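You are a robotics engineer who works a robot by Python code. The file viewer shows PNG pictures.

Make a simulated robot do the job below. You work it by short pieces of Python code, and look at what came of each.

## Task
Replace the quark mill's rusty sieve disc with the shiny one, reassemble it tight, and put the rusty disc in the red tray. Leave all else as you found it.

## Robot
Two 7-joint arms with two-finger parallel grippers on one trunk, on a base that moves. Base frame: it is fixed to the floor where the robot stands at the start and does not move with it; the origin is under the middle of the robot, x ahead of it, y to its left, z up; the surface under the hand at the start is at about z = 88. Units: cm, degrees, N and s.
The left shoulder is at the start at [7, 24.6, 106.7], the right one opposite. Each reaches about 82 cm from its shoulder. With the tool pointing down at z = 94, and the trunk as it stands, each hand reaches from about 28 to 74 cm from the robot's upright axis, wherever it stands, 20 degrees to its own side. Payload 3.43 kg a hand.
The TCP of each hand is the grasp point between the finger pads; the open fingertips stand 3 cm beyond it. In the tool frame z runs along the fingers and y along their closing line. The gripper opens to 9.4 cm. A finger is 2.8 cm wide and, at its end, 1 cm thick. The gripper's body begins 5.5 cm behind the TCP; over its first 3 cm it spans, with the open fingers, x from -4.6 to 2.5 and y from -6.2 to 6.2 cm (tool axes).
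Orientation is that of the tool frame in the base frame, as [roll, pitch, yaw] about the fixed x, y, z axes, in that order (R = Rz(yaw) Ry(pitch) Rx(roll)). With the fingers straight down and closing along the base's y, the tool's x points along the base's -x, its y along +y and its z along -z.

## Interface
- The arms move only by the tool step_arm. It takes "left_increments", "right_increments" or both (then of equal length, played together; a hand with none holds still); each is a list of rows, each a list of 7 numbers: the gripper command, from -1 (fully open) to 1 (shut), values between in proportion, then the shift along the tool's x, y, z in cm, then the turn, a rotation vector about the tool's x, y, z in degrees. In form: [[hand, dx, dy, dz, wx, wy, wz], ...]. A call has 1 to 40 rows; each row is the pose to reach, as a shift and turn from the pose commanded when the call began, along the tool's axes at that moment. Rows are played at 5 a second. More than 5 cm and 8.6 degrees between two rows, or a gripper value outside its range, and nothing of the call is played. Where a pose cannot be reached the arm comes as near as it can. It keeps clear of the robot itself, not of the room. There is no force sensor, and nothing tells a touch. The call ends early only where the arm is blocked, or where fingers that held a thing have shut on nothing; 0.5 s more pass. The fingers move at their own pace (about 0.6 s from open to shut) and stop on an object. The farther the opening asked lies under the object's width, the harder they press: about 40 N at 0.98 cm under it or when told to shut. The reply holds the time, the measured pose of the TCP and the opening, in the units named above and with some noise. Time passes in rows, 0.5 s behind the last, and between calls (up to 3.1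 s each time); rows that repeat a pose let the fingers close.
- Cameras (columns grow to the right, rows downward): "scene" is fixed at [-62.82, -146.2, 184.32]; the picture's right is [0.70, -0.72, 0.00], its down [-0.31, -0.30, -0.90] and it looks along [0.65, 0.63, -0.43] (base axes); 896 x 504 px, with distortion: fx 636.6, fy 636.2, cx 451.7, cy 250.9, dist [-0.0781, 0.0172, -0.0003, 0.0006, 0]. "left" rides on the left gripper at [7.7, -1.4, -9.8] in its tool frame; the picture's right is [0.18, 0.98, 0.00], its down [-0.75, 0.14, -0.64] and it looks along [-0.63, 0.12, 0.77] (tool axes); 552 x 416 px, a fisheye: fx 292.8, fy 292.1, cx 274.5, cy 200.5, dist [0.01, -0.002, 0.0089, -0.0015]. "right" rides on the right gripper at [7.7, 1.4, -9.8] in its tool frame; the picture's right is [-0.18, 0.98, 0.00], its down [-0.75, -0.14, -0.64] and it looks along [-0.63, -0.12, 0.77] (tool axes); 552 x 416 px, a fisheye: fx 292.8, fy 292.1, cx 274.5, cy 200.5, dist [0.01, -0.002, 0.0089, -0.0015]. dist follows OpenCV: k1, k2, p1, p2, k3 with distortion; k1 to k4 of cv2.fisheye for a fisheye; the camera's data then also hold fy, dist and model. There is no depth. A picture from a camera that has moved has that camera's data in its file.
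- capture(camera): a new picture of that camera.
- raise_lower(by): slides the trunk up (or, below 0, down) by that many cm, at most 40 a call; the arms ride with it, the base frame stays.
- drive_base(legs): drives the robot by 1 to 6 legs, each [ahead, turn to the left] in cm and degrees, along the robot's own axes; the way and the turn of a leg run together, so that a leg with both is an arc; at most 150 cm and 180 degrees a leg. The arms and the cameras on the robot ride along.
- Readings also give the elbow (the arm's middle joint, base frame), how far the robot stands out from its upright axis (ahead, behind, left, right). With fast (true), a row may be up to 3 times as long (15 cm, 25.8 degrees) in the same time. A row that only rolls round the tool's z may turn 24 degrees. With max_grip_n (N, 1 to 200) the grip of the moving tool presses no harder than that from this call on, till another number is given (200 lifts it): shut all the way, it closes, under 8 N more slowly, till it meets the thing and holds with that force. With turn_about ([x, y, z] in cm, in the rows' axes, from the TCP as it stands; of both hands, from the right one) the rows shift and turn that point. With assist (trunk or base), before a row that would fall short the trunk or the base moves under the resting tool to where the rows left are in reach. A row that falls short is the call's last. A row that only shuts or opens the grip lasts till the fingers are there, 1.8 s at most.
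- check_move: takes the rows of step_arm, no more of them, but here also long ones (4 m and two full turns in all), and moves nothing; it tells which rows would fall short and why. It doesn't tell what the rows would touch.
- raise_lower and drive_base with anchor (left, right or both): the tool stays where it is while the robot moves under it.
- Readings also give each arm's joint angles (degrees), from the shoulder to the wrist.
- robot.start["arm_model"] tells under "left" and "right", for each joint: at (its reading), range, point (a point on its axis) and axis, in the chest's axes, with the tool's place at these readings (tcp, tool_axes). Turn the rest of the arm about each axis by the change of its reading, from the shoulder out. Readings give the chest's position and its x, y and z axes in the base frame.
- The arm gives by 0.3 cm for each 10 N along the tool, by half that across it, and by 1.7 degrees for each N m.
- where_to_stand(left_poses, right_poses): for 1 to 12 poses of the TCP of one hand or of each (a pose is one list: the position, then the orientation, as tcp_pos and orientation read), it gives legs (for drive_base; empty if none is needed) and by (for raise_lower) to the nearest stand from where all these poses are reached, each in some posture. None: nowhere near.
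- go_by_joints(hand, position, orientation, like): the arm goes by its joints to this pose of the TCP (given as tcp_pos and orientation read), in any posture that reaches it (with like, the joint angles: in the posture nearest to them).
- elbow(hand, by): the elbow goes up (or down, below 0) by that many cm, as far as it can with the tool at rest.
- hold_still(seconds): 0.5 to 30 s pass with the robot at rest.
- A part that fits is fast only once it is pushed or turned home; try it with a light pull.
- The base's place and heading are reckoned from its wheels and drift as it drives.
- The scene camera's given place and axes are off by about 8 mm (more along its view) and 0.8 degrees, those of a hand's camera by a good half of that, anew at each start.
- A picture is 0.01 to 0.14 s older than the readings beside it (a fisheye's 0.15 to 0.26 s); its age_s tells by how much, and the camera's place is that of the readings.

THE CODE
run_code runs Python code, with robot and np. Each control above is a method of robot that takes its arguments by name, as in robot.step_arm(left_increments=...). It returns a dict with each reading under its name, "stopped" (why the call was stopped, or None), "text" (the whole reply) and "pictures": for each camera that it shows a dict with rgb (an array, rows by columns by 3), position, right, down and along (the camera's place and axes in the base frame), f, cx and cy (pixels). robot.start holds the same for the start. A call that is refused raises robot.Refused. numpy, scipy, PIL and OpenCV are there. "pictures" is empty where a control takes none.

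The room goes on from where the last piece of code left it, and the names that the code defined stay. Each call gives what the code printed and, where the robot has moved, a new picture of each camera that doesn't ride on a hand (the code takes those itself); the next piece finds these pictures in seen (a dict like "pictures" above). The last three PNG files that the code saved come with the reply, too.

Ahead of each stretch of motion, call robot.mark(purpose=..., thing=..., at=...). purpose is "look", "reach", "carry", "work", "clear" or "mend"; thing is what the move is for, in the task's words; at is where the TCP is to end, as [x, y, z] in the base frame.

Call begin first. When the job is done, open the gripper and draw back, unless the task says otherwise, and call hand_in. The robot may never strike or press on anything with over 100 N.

Request:
begin()

```text
The code runs in /workdir/runs/start0.
time_s: 0.0
left_tcp_pos: [53.74, -1.76, 115.64]
left_orientation: [-180.0, 0.0, -180.0]
left_finger_gap: 9.38
left_joint angles: [141.3, -14.5, 34.1, 41.4, 31.3, -122.4, 75.9]
left_elbow: [26.14, 15.81, 126.89]
right_tcp_pos: [39.17, -43.69, 117.74]
right_orientation: [-180.0, 0.0, -180.0]
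right_finger_gap: 9.38
right_joint angles: [169.6, -10.8, -44.2, 91.5, 49.3, -107.4, -9.3]
right_elbow: [14.26, -21.14, 134.8]
trunk travel left (down, up): [-64.7, 19.3]
robot x, y, heading: [-0.02, -0.07, 0.1]
stands out: [59.1, 27.2, 31.2, 50.0]
chest position: [-0.07, -0.03, 106.63]
chest axes: [[1.0, 0.0, -0.0001], [0.0, 1.0, 0.0001], [0.0001, -0.0001, 1.0]]
at 0 s; pictures: scene
```

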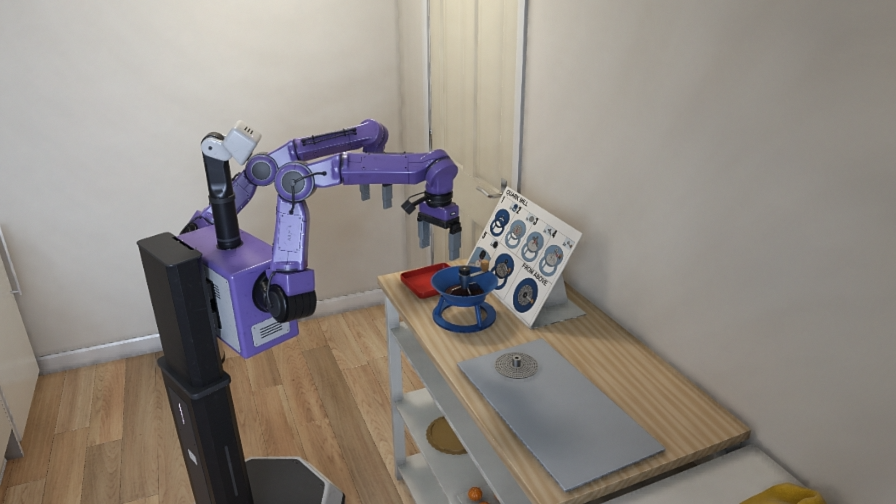

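```python
from PIL import Image
import cv2, json
print(robot.start.keys())
for k,v in robot.start.items():
    if k not in('pictures',): print(k, v)
pics={}
for c in ['scene','left','right']:
    r=robot.capture(camera=c)
    p=r['pictures'][c]; pics[c]=p
    print(c,{k:v for k,v in p.items() if k!='rgb'})
im=Image.fromarray(pics['scene']['rgb']).crop((370,170,690,410)).resize((1280,960),Image.LANCZOS); im.save('s.png')
Image.fromarray(pics['left']['rgb']).resize((1104,832),Image.LANCZOS).save('l.png')
Image.fromarray(pics['right']['rgb']).resize((1104,832),Image.LANCZOS).save('r.png')
```

```text
dict_keys(['stopped', 'text', 'time_s', 'left_tcp_pos', 'left_orientation', 'left_finger_gap', 'left_joint angles', 'left_elbow', 'right_tcp_pos', 'right_orientation', 'right_finger_gap', 'right_joint angles', 'right_elbow', 'trunk travel left (down, up)', 'robot x, y, heading', 'stands out', 'chest position', 'chest axes', 'pictures', 'arm_model'])
stopped None
text time_s: 0.0
left_tcp_pos: [53.74, -1.76, 115.64]
left_orientation: [-180.0, 0.0, -180.0]
left_finger_gap: 9.38
left_joint angles: [141.3, -14.5, 34.1, 41.4, 31.3, -122.4, 75.9]
left_elbow: [26.14, 15.81, 126.89]
right_tcp_pos: [39.17, -43.69, 117.74]
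right_orientation: [-180.0, 0.0, -180.0]
right_finger_gap: 9.38
right_joint angles: [169.6, -10.8, -44.2, 91.5, 49.3, -107.4, -9.3]
right_elbow: [14.26, -21.14, 134.8]
trunk travel left (down, up): [-64.7, 19.3]
robot x, y, heading: [-0.02, -0.07, 0.1]
stands out: [59.1, 27.2, 31.2, 50.0]
chest position: [-0.07, -0.03, 106.63]
chest axes: [[1.0, 0.0, -0.0001], [0.0, 1.0, 0.0001], [0.0001, -0.0001, 1.0]]
time_s 0.0
left_tcp_pos [53.74, -1.76, 115.64]
left_orientation [-180.0, 0.0, -180.0]
left_finger_gap 9.38
left_joint angles [141.3, -14.5, 34.1, 41.4, 31.3, -122.4, 75.9]
left_elbow [26.14, 15.81, 126.89]
right_tcp_pos [39.17, -43.69, 117.74]
right_orientation [-180.0, 0.0, -180.0]
right_finger_gap 9.38
right_joint angles [169.6, -10.8, -44.2, 91.5, 49.3, -107.4, -9.3]
right_elbow [14.26, -21.14, 134.8]
trunk travel left (down, up) [-64.7, 19.3]
robot x, y, heading [-0.02, -0.07, 0.1]
stands out [59.1, 27.2, 31.2, 50.0]
chest position [-0.07, -0.03, 106.63]
chest axes [[1.0, 0.0, -0.0001], [0.0, 1.0, 0.0001], [0.0001, -0.0001, 1.0]]
arm_model {'left': {'at': [141.29, -14.46, 34.09, 41.36, 31.29, -122.45, 75.88], 'range': [[-66.0, 170.0], [-23.0, 147.0], [-147.0, 147.0], [2.0, 144.0], [-164.0, 164.0], [-164.0, 164.0], [-172.0, 172.0]], 'point': [[6.99, 17.72, 0.01], [6.99, 24.64, 0.0], [12.25, 22.47, 6.57], [26.17, 15.8, 20.03], [34.93, 10.68, 24.54], [53.67, -1.74, 28.01], [53.67, -1.74, 22.51]], 'axis': [[0.0, -1.0, 0.0001], [-0.7804, 0.0001, 0.6253], [-0.6055, 0.2497, -0.7557], [0.5667, 0.8019, -0.1891], [-0.8237, 0.5461, -0.1528], [-0.84, -0.2113, 0.4998], [-0.0006, 0.0003, 1.0]], 'slides': [False, False, False, False, False, False, False], 'tcp': [53.68, -1.75, 9.01], 'tool_axes': [[-1.0, -0.0002, -0.0006], [-0.0002, 1.0, -0.0003], [0.0006, -0.0003, -1.0]]}, 'right':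 {'at': [169.6, -10.84, -44.19, 91.46, 49.28, -107.44, -9.32], 'range': [[-66.0, 170.0], [-23.0, 147.0], [-147.0, 147.0], [2.0, 144.0], [-164.0, 164.0], [-164.0, 164.0], [-172.0, 172.0]], 'point': [[6.99, -17.69, 0.01], [6.99, -24.61, 0.01], [8.53, -22.98, 8.4], [14.28, -21.19, 27.98], [22.61, -28.06, 30.58], [39.08, -43.74, 30.01], [39.08, -43.74, 24.51]], 'axis': [[0.0, -1.0, 0.0001], [0.9836, 0.0, -0.1804], [0.1772, 0.1883, 0.966], [0.6612, 0.7042, -0.2585], [0.7242, -0.6891, -0.0249], [-0.1397, -0.8546, -0.5002], [0.0006, -0.0001, -1.0]], 'slides': [False, False, False, False, False, False, False], 'tcp': [39.09, -43.74, 11.01], 'tool_axes': [[-1.0, -0.0002, -0.0006], [-0.0002, 1.0, 0.0], [0.0006, -0.0001, -1.0]]}}
scene {'position': array([ -62.82, -146.2 ,  184.32]), 'right': array([ 0.6976, -0.7165,  0.    ]), 'down': array([-0.309 , -0.3008, -0.9022]), 'along': array([ 0.6464,  0.6294, -0.4313]), 'f': 636.6, 'cx': 451.7, 'cy': 250.9, 'fy': 636.2, 'dist': array([-0.0781,  0.0172, -0.0003,  0.0006,  0.    ]), 'model': 'radial', 'age_s': 0.089}
left {'position': array([ 46.12,  -3.21, 125.36]), 'right': array([-1.848e-01,  9.828e-01,  7.000e-04]), 'down': array([0.7531, 0.1412, 0.6426]), 'along': array([ 0.6315,  0.1193, -0.7662]), 'f': 292.8, 'cx': 274.5, 'cy': 200.5, 'fy': 292.1, 'dist': array([ 0.01  , -0.002 ,  0.0089, -0.0015]), 'model': 'fisheye', 'age_s': 0.221}
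right {'position': array([ 31.44, -42.39, 127.34]), 'right': array([ 1.828e-01,  9.831e-01, -1.000e-04]), 'down': array([ 0.7528, -0.1399,  0.6431]), 'along': array([ 0.6323, -0.1176, -0.7657]), 'f': 292.8, 'cx': 274.5, 'cy': 200.5, 'fy': 292.1, 'dist': array([ 0.01  , -0.002 ,  0.0089, -0.0015]), 'model': 'fisheye', 'age_s': 0.162}
at 0 s; pictures: s.png, l.png, r.png
```

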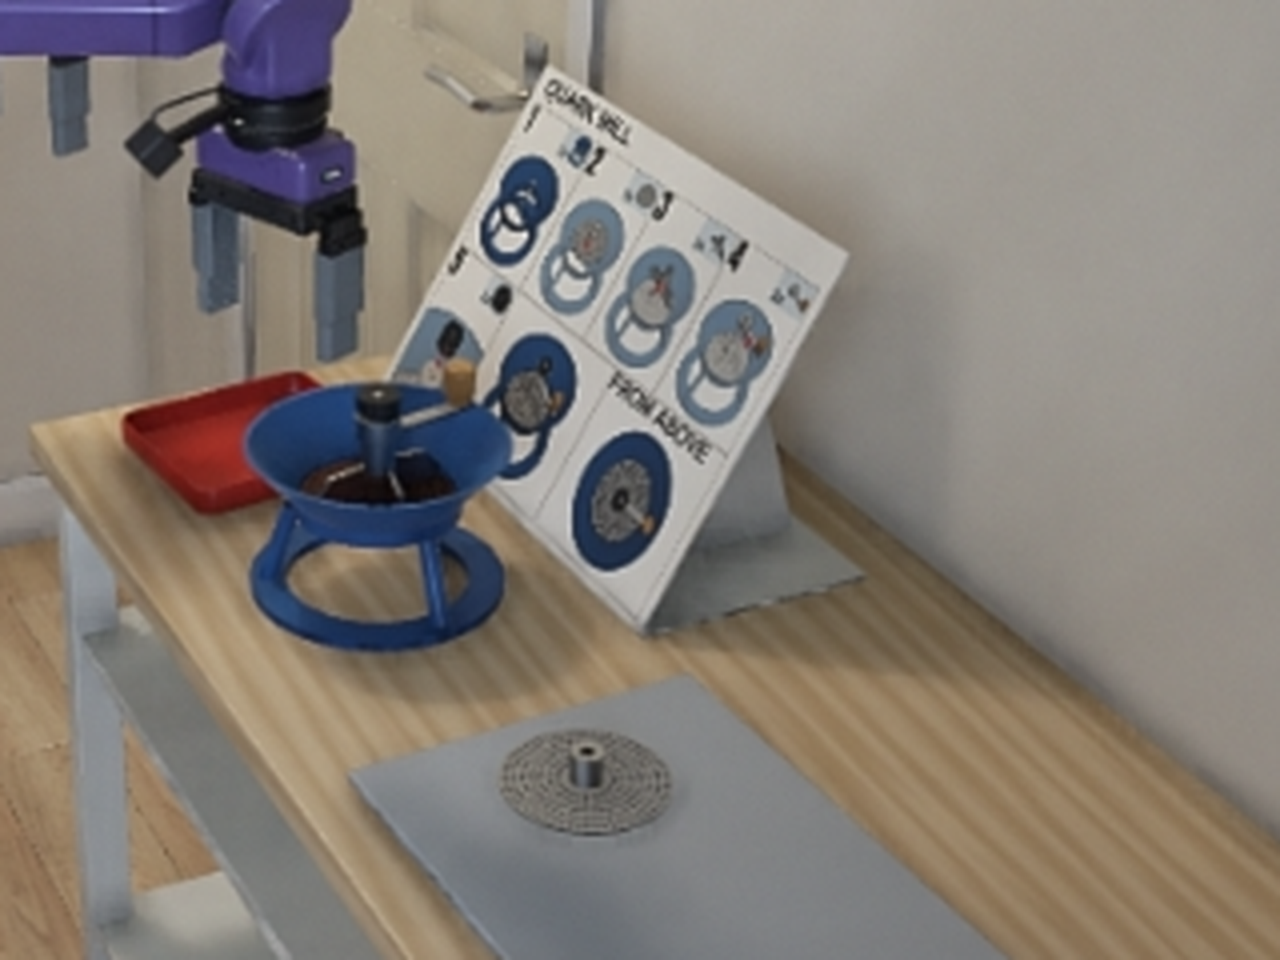

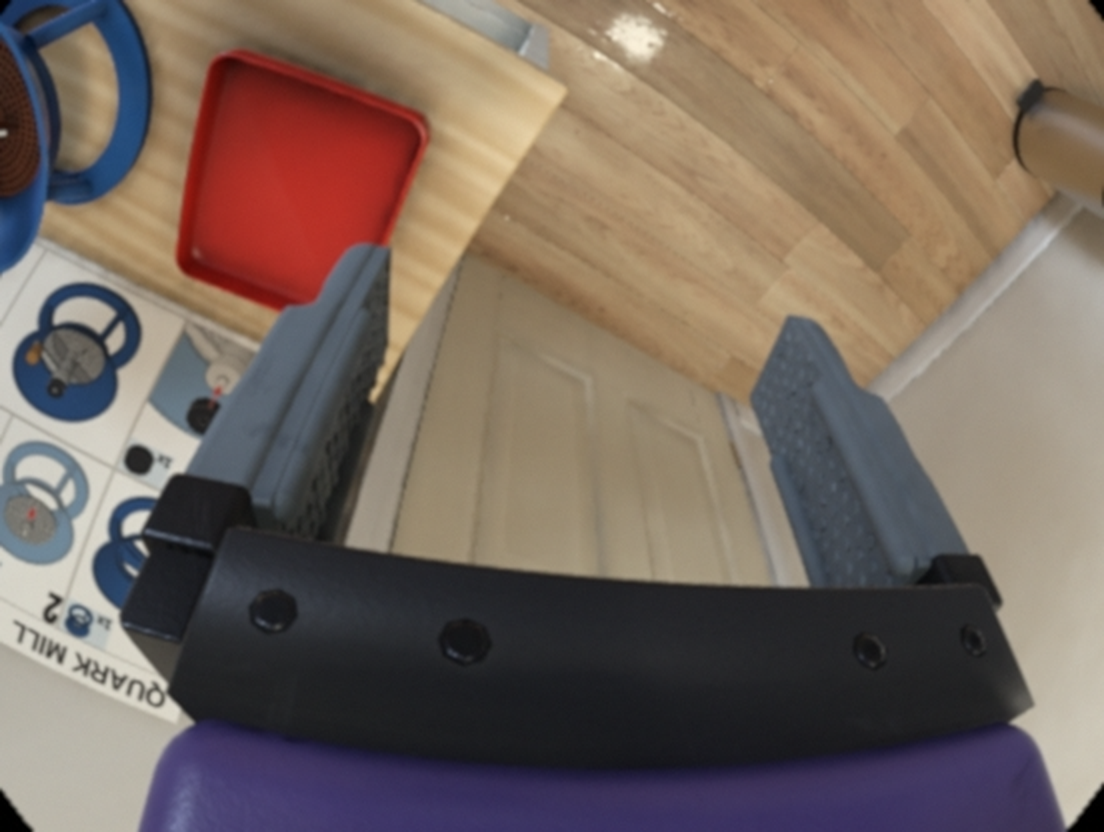

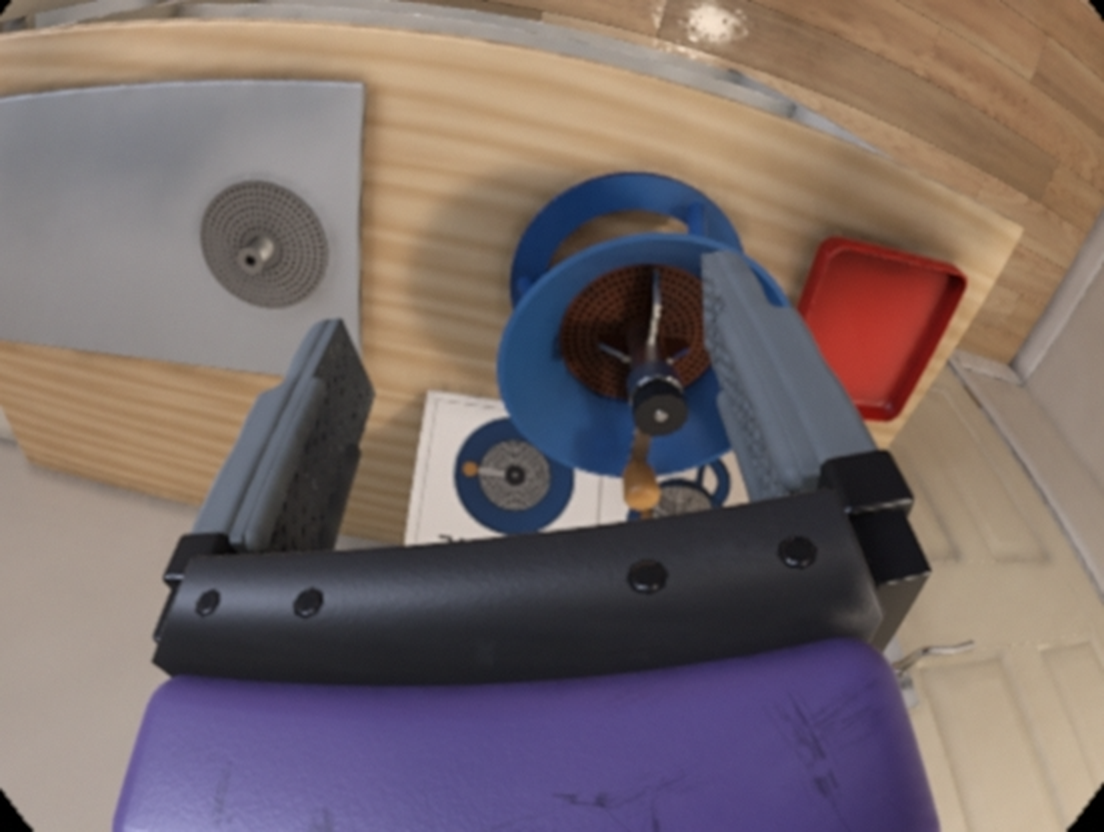

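```python
from scipy.spatial.transform import Rotation as Rot
def K(p): return np.array([[p['f'],0,p['cx']],[0,p['fy'],p['cy']],[0,0,1.]])
def Rc(p):
    M=np.stack([p['right'],p['down'],p['along']],1)
    u,s,vt=np.linalg.svd(M); return u@vt
def ray(p,uv):
    uv=np.array(uv,float).reshape(-1,1,2)
    if p['model']=='fisheye':
        x=(uv[:,0,0]-p['cx'])/p['f']; y=(uv[:,0,1]-p['cy'])/p['fy']
        td=np.hypot(x,y); t=td.copy(); k=p['dist']
        for i in range(20):
            t=td/(1+k[0]*t**2+k[1]*t**4+k[2]*t**6+k[3]*t**8)
        s=np.sin(t)/np.maximum(td,1e-9)
        d=np.stack([x*s,y*s,np.cos(t)],1)
    else:
        n=cv2.undistortPoints(uv,K(p),np.array(p['dist'])).reshape(-1,2)
        d=np.c_[n,np.ones(len(n))]; d/=np.linalg.norm(d,axis=1)[:,None]
    return d@Rc(p).T
def proj(p,X):
    X=np.array(X,float).reshape(-1,3)
    c=(X-p['position'])@Rc(p)
    if p['model']=='fisheye':
        r=np.hypot(c[:,0],c[:,1]); t=np.arctan2(r,c[:,2]); k=p['dist']
        td=t*(1+k[0]*t**2+k[1]*t**4+k[2]*t**6+k[3]*t**8)
        s=td/np.maximum(r,1e-9)
        return np.stack([p['f']*c[:,0]*s+p['cx'],p['fy']*c[:,1]*s+p['cy']],1)
    else:
        x=c[:,0]/c[:,2];y=c[:,1]/c[:,2];k=p['dist'];r2=x*x+y*y
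        g=1+k[0]*r2+k[1]*r2**2+k[4]*r2**3
        xd=x*g+2*k[2]*x*y+k[3]*(r2+2*x*x); yd=y*g+k[2]*(r2+2*y*y)+2*k[3]*x*y
        return np.stack([p['f']*xd+p['cx'],p['fy']*yd+p['cy']],1)
def onz(p,uv,z):
    d=ray(p,uv); t=(z-p['position'][2])/d[:,2]
    return p['position']+d*t[:,None]
def tri(obs):
    A=np.zeros((3,3));b=np.zeros(3)
    for p,uv in obs:
        d=ray(p,uv)[0];M=np.eye(3)-np.outer(d,d);A+=M;b+=M@p['position']
    X=np.linalg.solve(A,b)
    return X,[np.round(proj(p,X)[0]-np.array(uv),1) for p,uv in obs]
def cap(c,n=6):
    acc=None
    for i in range(n):
        p=robot.capture(camera=c)['pictures'][c]
        if acc is None: acc=dict(p); acc['rgb']=p['rgb'].astype(float); 
        else:
            acc['rgb']=acc['rgb']+p['rgb']
            for k in('position','right','down','along'): acc[k]=acc[k]+p[k]
    acc['rgbf']=acc['rgb']/n
    acc['rgb']=np.clip(acc['rgbf']+.5,0,255).astype(np.uint8)
    for k in('position','right','down','along'): acc[k]=acc[k]/n
    return acc
def crop(p,box,s,name=None,gamma=1.0):
    a=p['rgb'] if isinstance(p,dict) else p
    if gamma!=1: a=(255*(a/255.)**gamma).astype(np.uint8)
    im=Image.fromarray(a).crop(box); im=im.resize((int(im.width*s),int(im.height*s)),Image.BICUBIC)
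    if name: im.save(name)
    return im
S0=cap('scene',10);L0=cap('left',8);R0=cap('right',8)
print(robot.capture(camera='scene')['text'])
# board
src=np.float32([[370+548/4,170+64/4],[370+850/4,170+254/4],[370+643/4,170+633/4],[370+349/4,170+420/4]])
dst=np.float32([[0,0],[1200,0],[1200,900],[0,900]])
H=cv2.getPerspectiveTransform(src,dst)
Image.fromarray(cv2.warpPerspective(S0['rgb'],H,(1200,900),flags=cv2.INTER_CUBIC)).save('b.png')
crop(S0,(420,245,510,345),10,'s.png',0.7)
crop(R0,(235,75,415,275),5,'r.png',0.7)
```

```text
taken
at 0 s; pictures: b.png, s.png, r.png
```

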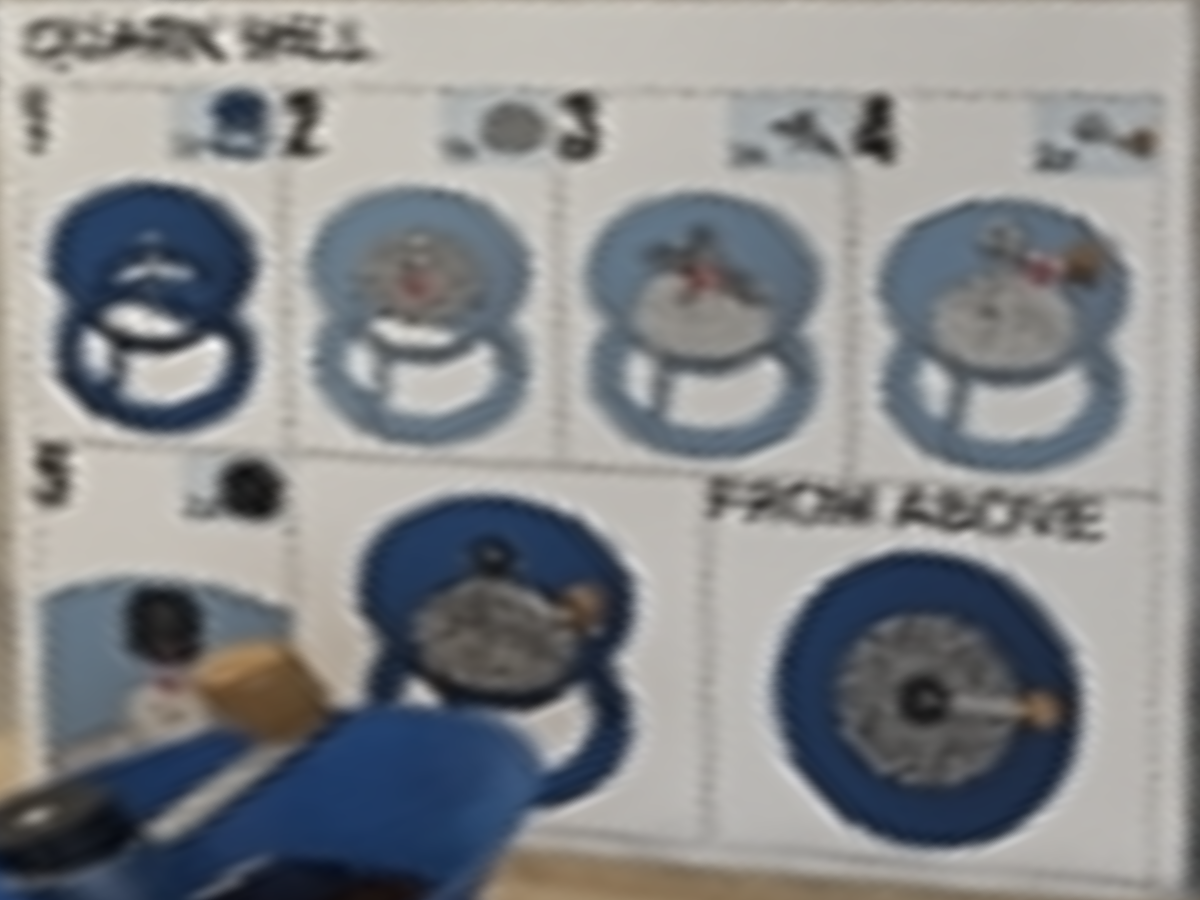

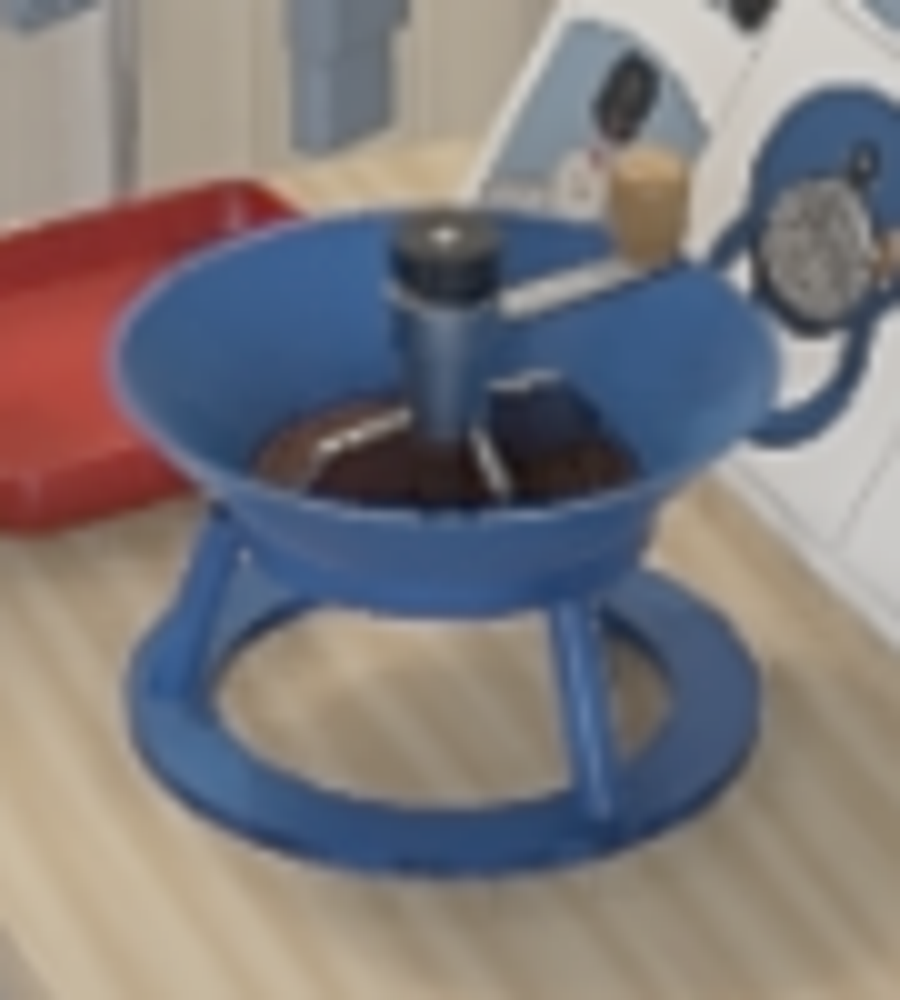

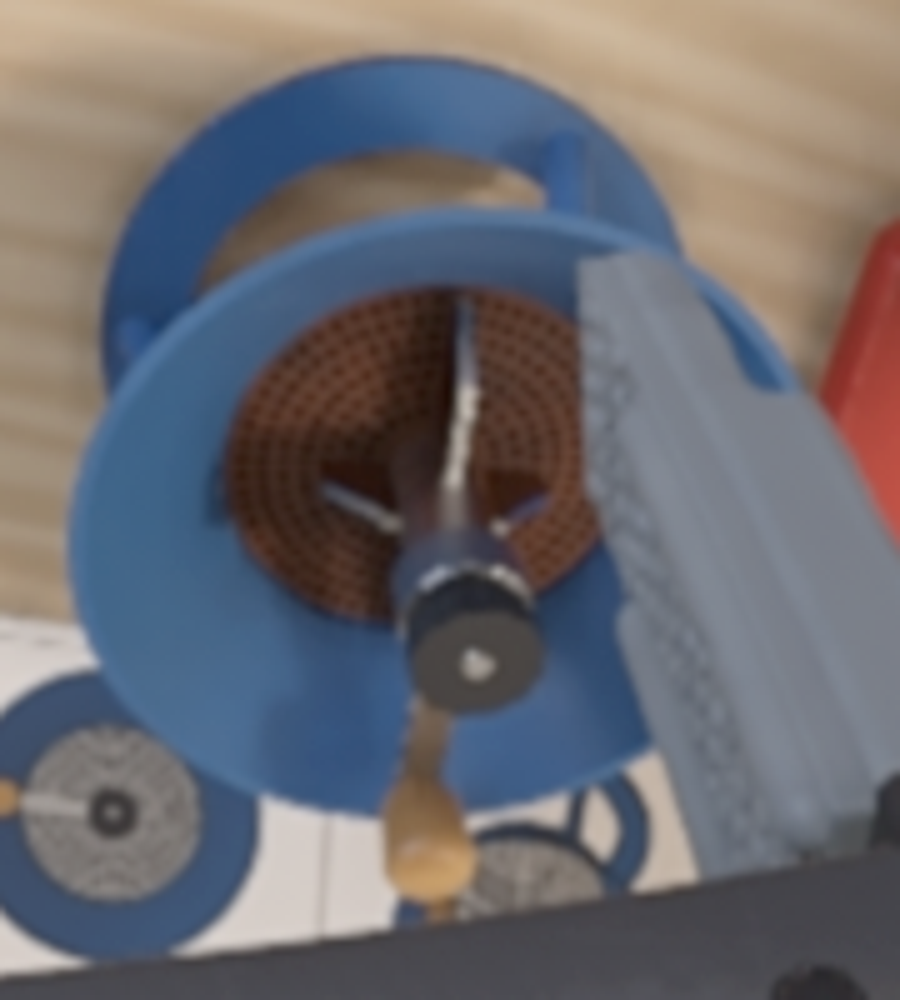

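```python
crop(L0,(0,110,150,370),4,None,0.8).rotate(180).save('l.png')
crop(S0,(470,225,510,275),20,'s.png',0.8)
def sc(u,v): return (420+u/10-.5,245+v/10-.5)
def rc(u,v): return (235+u/5-.5,75+v/5-.5)
print('nut top',tri([(S0,sc(446,235)),(R0,rc(478,663))]))
print('handle top',tri([(S0,sc(648,165)),(R0,rc(432,865))]))
print('shiny hub top',tri([(S0,(370+587/4-.5,170+750/4-.5)),(R0,(250/2-.5,260/2-.5))]))
print('mat corner',tri([(S0,(370+349/4-.5,170+773/4-.5)),(R0,(363/2-.5,83/2-.5))]))
print('table corner',tri([(S0,(370+30/4-.5,170+427/4-.5)),(R0,(1021/2-.5,229/2-.5)),(L0,(567/2-.5,92/2-.5))]))
print('board corner',tri([(S0,(370+643/4-.5,170+633/4-.5)),(R0,(427/2-.5,392/2-.5))]))
print('board corner TL',tri([(S0,(370+548/4-.5,170+64/4-.5)),(L0,(176/2-.5,722/2-.5))]))
def ortho(p,x0,x1,y0,y1,z,s=10,grid=5):
    xs=np.arange(x1,x0,-1/s); ys=np.arange(y1,y0,-1/s)
    X,Y=np.meshgrid(xs,ys,indexing='ij')
    uv=proj(p,np.stack([X.ravel(),Y.ravel(),np.full(X.size,z)],1)).astype(np.float32)
    o=cv2.remap(p['rgb'],uv[:,0].reshape(X.shape),uv[:,1].reshape(X.shape),cv2.INTER_CUBIC)
    if grid:
        for x in np.arange(np.ceil(x0/grid)*grid,x1,grid):
            r=int(round((x1-x)*s)); cv2.putText(o,'%g'%x,(0,r),0,0.4,(255,255,0),1)
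            for y in np.arange(np.ceil(y0/grid)*grid,y1,grid):
                c=int(round((y1-y)*s)); cv2.circle(o,(c,r),1,(0,255,0),-1)
        for y in np.arange(np.ceil(y0/grid)*grid,y1,grid):
            c=int(round((y1-y)*s)); cv2.putText(o,'%g'%y,(c-10,12),0,0.4,(255,255,0),1)
    return o
Image.fromarray(ortho(S0,-10,90,-125,5,88,9)).save('o.png')
```

```text
nut top (array([ 51.26123362, -40.26987283, 105.03100578]), [array([ 1., -1.]), array([ 0.6, -3.9])])
handle top (array([ 57.55110109, -41.77654516, 105.23798656]), [array([ 0.2, -0.3]), array([ 0. , -0.9])])
shiny hub top (array([ 43.09190044, -66.07764252,  92.20728479]), [array([ 1.4, -1. ]), array([ 0.7, -3. ])])
mat corner (array([ 33.88817965, -54.66041796,  89.42324256]), [array([ 2.4, -0.8]), array([ 1.8, -4.5])])
table corner (array([52.54872896, -1.06949928, 86.40978272]), [array([2.9, 2.2]), array([ 6.6, -1.5]), array([-1.6,  0.6])])
board corner (array([ 59.15211627, -57.92748516,  89.8145143 ]), [array([ 0.7, -0.7]), array([ 0.2, -1.6])])
board corner TL (array([ 89.28073803, -22.91097192, 115.02678939]), [array([ 0.1, -1.2]), array([ 0. , -2.6])])
at 0 s; pictures: l.png, s.png, o.png
```

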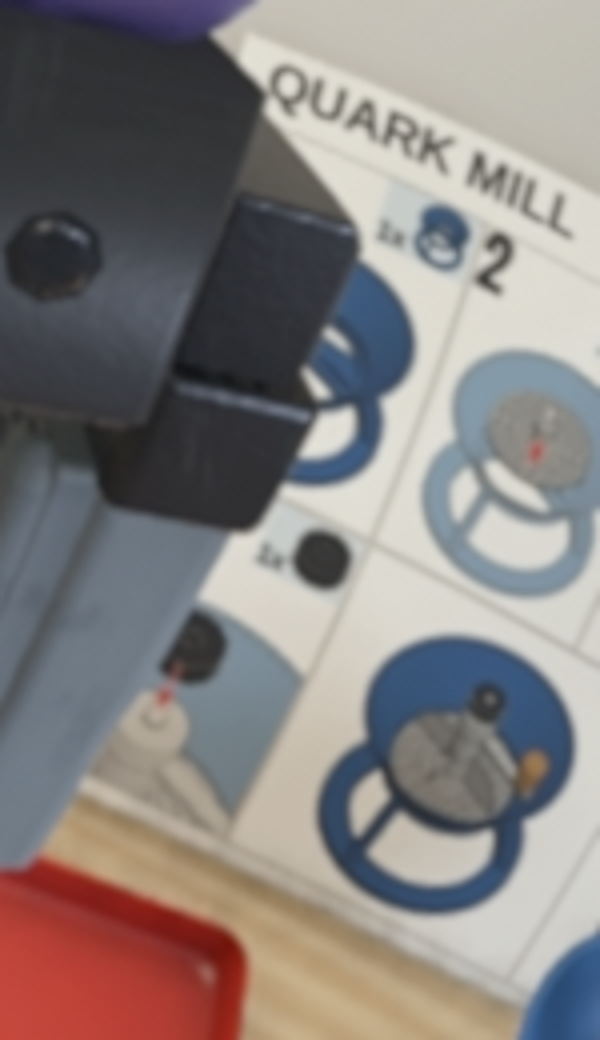

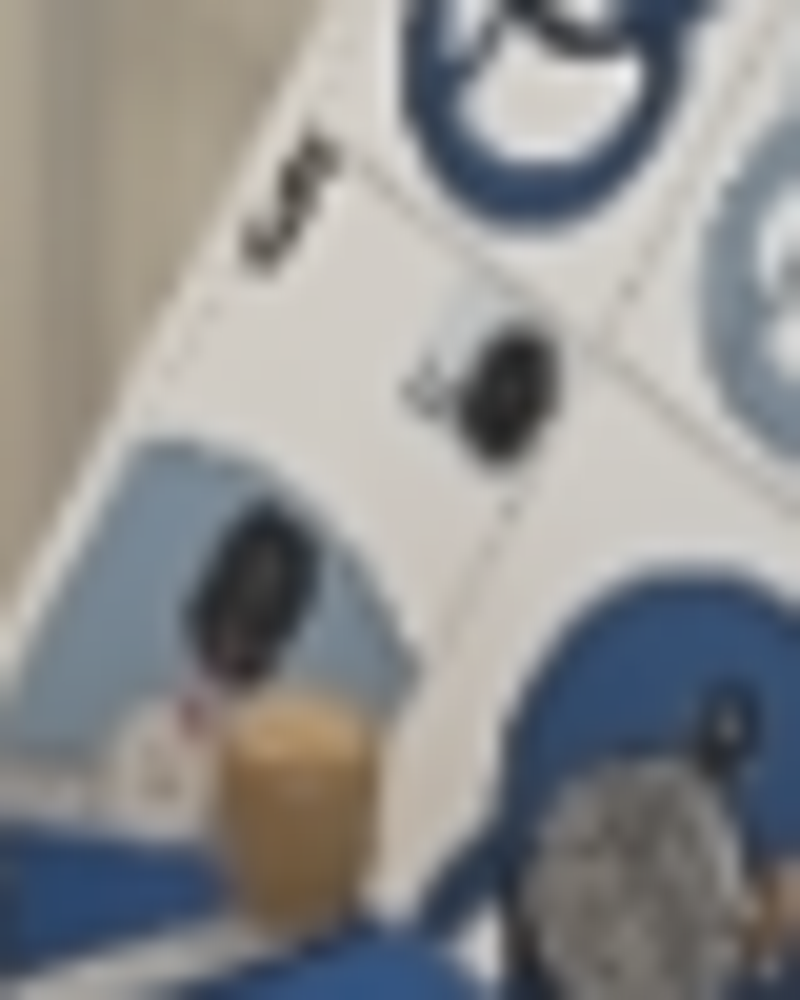

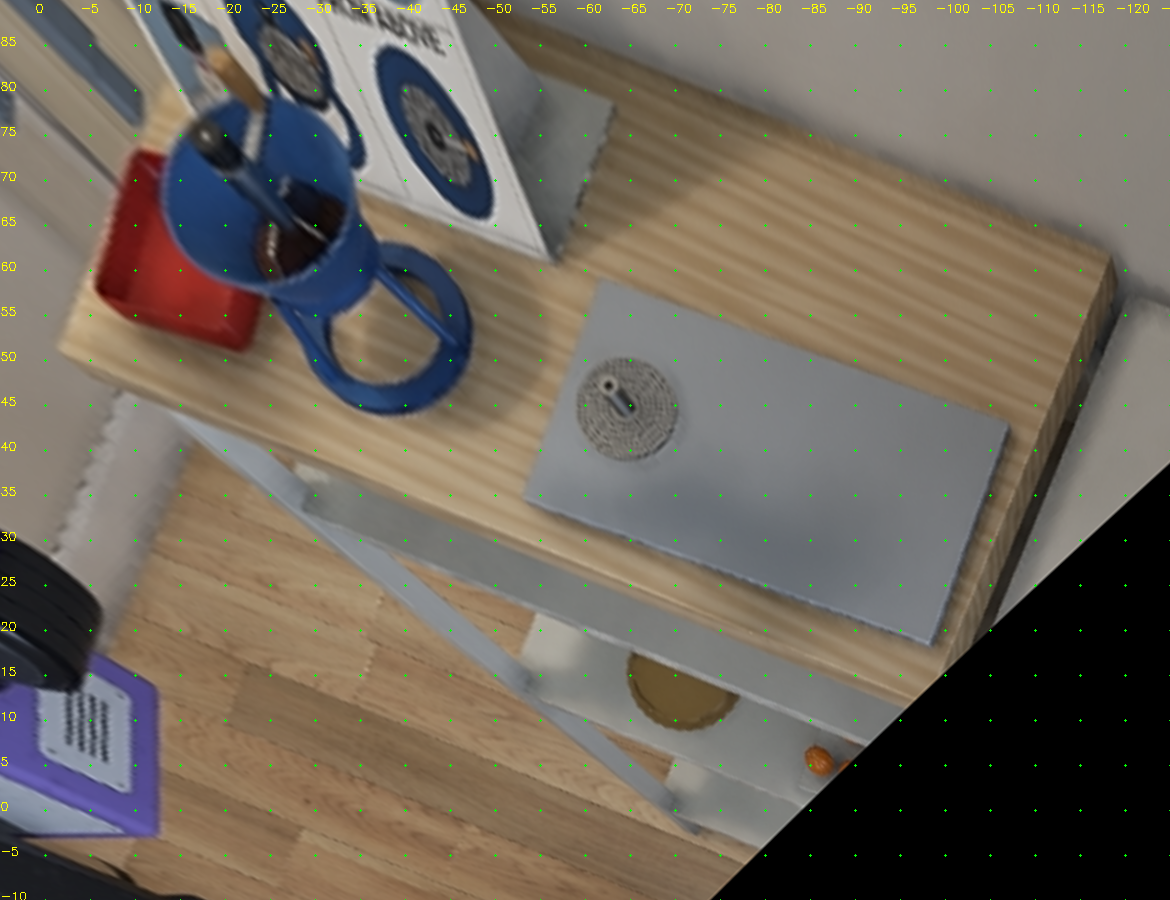

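```python
st=robot.start
def Rof(o): return Rot.from_euler('xyz',o,degrees=True).as_matrix()
def draw(p,box,s,pts,name=None,gamma=1.0,col=(0,255,0),rad=2):
    im=np.array(crop(p,box,s,None,gamma))
    for u,v in pts:
        cv2.circle(im,(int(round((u+.5-box[0])*s)),int(round((v+.5-box[1])*s))),rad,col,-1)
    if name: Image.fromarray(im).save(name)
    return im
T=np.array(st['right_tcp_pos']);Rt=Rof(st['right_orientation'])
P=np.array([[x,y,3] for x in(-1.4,1.4) for y in(-5.69,-4.69,4.69,5.69)])
uv=proj(R0,T+P@Rt.T);print(uv)
a=draw(R0,(120,140,220,240),6,uv,None,0.7);b=draw(R0,(320,110,420,210),6,uv,None,0.7)
Image.fromarray(np.hstack([a,b])).save('f.png')
crop(R0,(90,80,175,165),10,'d.png')
crop(S0,(488,345,546,385),18,'s.png')
r=robot.capture(camera='right');print(r.keys())
print((R0['position']-T)@Rt, Rt.T@Rc(R0))
```

```text
[[183.66749071 196.10546512]
 [199.5366749  193.54813417]
 [368.36654774 168.59348769]
 [385.99615638 166.22573744]
 [165.07219685 155.40800034]
 [182.01849443 151.74302124]
 [368.03352396 121.28621617]
 [387.47475151 119.12450244]]
dict_keys(['stopped', 'text', 'taken', 'pictures'])
[ 7.73  1.3  -9.6 ] [[-1.82789231e-01 -7.52844351e-01 -6.32308057e-01]
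 [ 9.83152119e-01 -1.39914263e-01 -1.17626142e-01]
 [ 8.52611185e-05 -6.43155799e-01  7.65735340e-01]]
at 0 s; pictures: f.png, d.png, s.png
```

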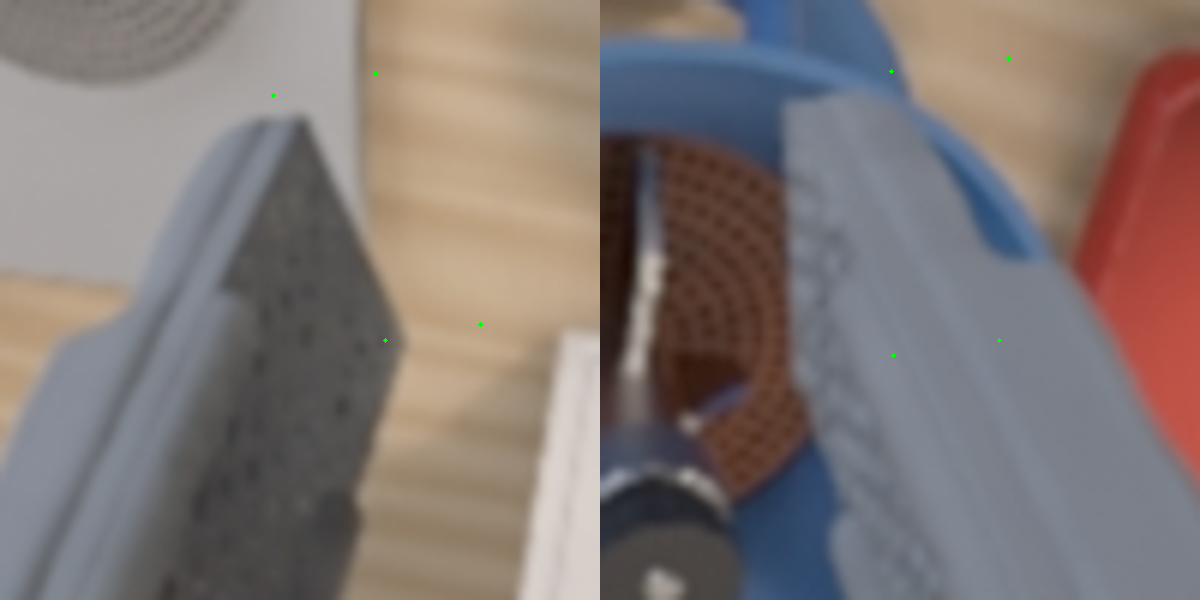

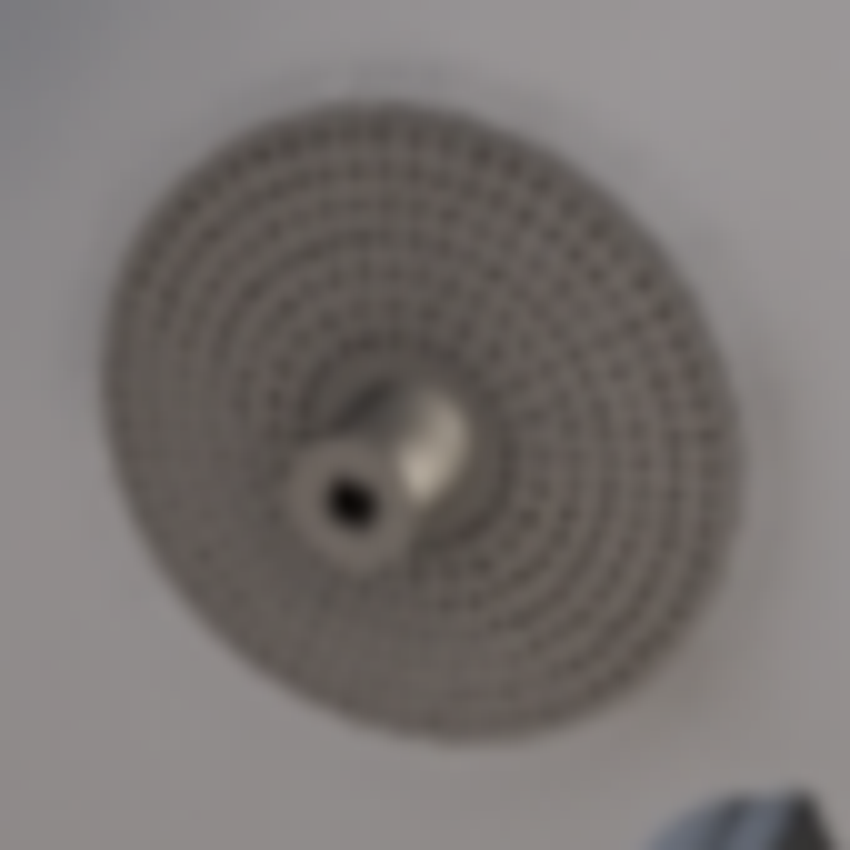

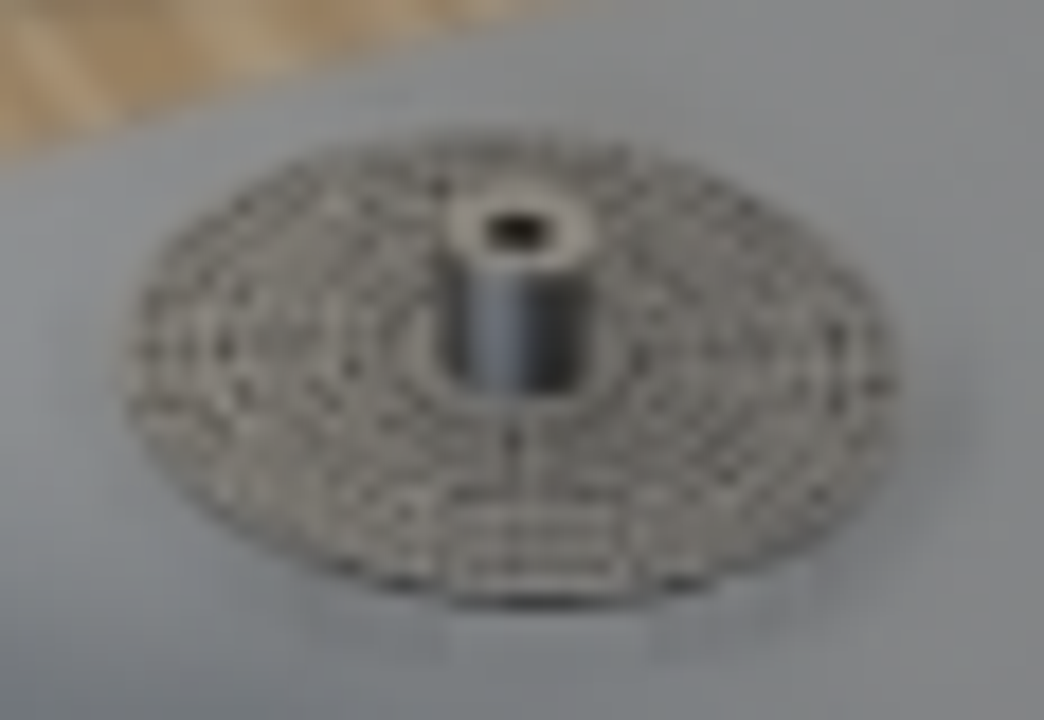

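```python
for i in range(4):
    p=robot.capture(camera='right')['pictures']['right'];print(p['position'],p['right'],p['along'])
RD=Rof([180,0,180])
def Ryaw(psi): return Rot.from_euler('z',psi,degrees=True).as_matrix()@RD
cmd={'pos':np.array([39.12,-43.75,117.62]),'psi':0.0,'g':-1.0}
def gcmd(gap): return float(np.clip(1-2*gap/9.4,-1,1))
def mkrows(poses):
    R0_=Ryaw(cmd['psi']);rows=[]
    for pos,psi,g in poses:
        d=R0_.T@(np.array(pos)-cmd['pos'])
        rows.append([float(g),*map(float,d),0.,0.,float(-(psi-cmd['psi']))])
    return rows
def show(r):
    print({k:r.get(k) for k in('stopped','time_s','right_tcp_pos','right_orientation','right_finger_gap','right_joint angles','chest position')})
for psi in(-60,-120,-150):
    r=robot.check_move(right_increments=mkrows([((51.5,-40,112),psi,-1),((51.5,-40,106),psi,-1),((51.5,-40,106),psi+100,-1),((51.5,-40,106),psi+200,-1),((51.5,-40,106),psi+270,-1)]))
    print(psi,r['text'])
```

```text
[ 31.44 -42.39 127.34] [ 1.828e-01  9.831e-01 -1.000e-04] [ 0.6323 -0.1176 -0.7657]
[ 31.44 -42.39 127.34] [ 1.828e-01  9.831e-01 -1.000e-04] [ 0.6323 -0.1176 -0.7657]
[ 31.44 -42.39 127.34] [ 1.828e-01  9.831e-01 -1.000e-04] [ 0.6323 -0.1176 -0.7657]
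[ 31.44 -42.39 127.34] [ 1.828e-01  9.831e-01 -1.000e-04] [ 0.6323 -0.1176 -0.7657]
-60 every row is in reach
-120 every row is in reach
-150 every row is in reach
at 0 s; pictures: scene
```

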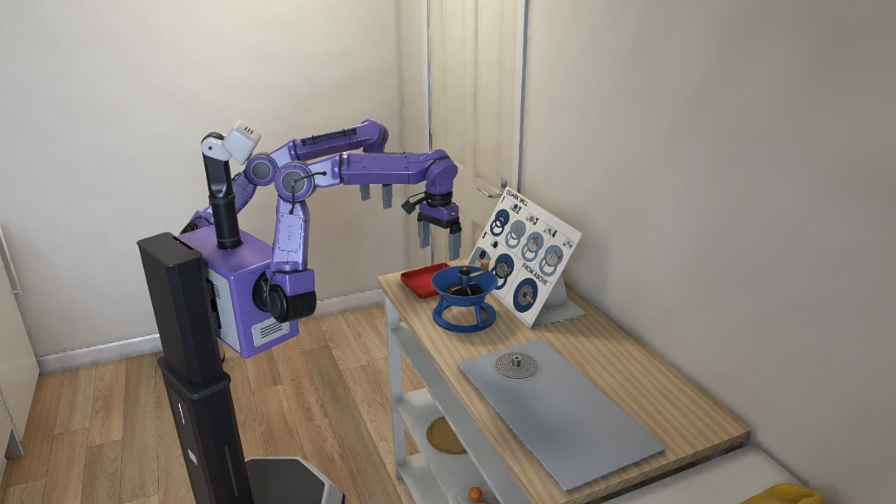

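```python
log=[]
def play(poses,**kw):
    r=robot.step_arm(right_increments=mkrows(poses),**kw)
    if r['stopped'] is None:
        cmd['pos']=np.array(poses[-1][0],float);cmd['psi']=float(poses[-1][1]);cmd['g']=float(poses[-1][2])
    else: print('STOPPED',r['text'])
    log.append((dict(cmd),{k:v for k,v in r.items() if k!='pictures'}))
    print('cmd',np.round(cmd['pos'],2),round(cmd['psi'],1),end=' ');show(r)
    return r
def seg(a,b,v=3.0,w=8.0,n=None,ease=False):
    pa,sa,ga=a;pb,sb,gb=b;pa=np.array(pa,float);pb=np.array(pb,float)
    k=1.5 if ease else 1
    if n is None: n=int(max(1,np.ceil(k*np.linalg.norm(pb-pa)/v),np.ceil(k*abs(sb-sa)/w)))
    out=[]
    for i in range(1,n+1):
        t=i/n
        if ease: t=t*t*(3-2*t)
        out.append((pa+(pb-pa)*t,sa+(sb-sa)*t,ga+(gb-ga)*t))
    return out
def now(): return (cmd['pos'].copy(),cmd['psi'],cmd['g'])
V=[R0]
robot.mark(purpose='reach',thing="the quark mill's black knob",at=[51.5,-40,106.3])
for tgt in [((45,-42,116),-45,gcmd(8)),((49.5,-40.7,114),-90,gcmd(6.5)),((51.5,-40,112),-135,gcmd(5))]:
    r=play(seg(now(),tgt))
    if r['stopped']: break
    p=cap('right',2);p['r']=log[-1];V.append(p)
    print(r['pictures'].keys(),p['position'])
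for i in(1,2,3): crop(V[i],(0,0,552,416),2,'v%d.png'%i)
```

```text
cmd [ 45. -42. 116.] -45.0 {'stopped': None, 'time_s': 2.0, 'right_tcp_pos': [45.03, -42.01, 115.92], 'right_orientation': [179.8, 0.1, 135.1], 'right_finger_gap': 7.91, 'right_joint angles': [157.8, -13.5, -47.1, 84.1, 60.3, -109.1, 36.8], 'chest position': [-0.07, -0.03, 106.63]}
dict_keys([]) [ 40.47 -35.34 125.71]
cmd [ 49.5 -40.7 114. ] -90.0 {'stopped': None, 'time_s': 3.8, 'right_tcp_pos': [49.64, -40.9, 114.11], 'right_orientation': [-179.8, -0.1, 89.9], 'right_finger_gap': 6.5, 'right_joint angles': [148.8, -13.9, -49.2, 76.9, 67.6, -110.7, 84.6], 'chest position': [-0.01, -0.03, 106.82]}
dict_keys([]) [ 51.03 -32.97 124.04]
cmd [ 51.5 -40.  112. ] -135.0 {'stopped': None, 'time_s': 5.6, 'right_tcp_pos': [51.51, -40.01, 111.96], 'right_orientation': [-180.0, 0.2, 45.2], 'right_finger_gap': 5.0, 'right_joint angles': [143.6, -15.6, -51.7, 75.5, 72.0, -109.8, 128.5], 'chest position': [0.0, -0.04, 106.67]}
dict_keys([]) [ 57.99 -35.6  121.64]
at 6 s; pictures: scene, v1.png, v2.png, v3.png
```

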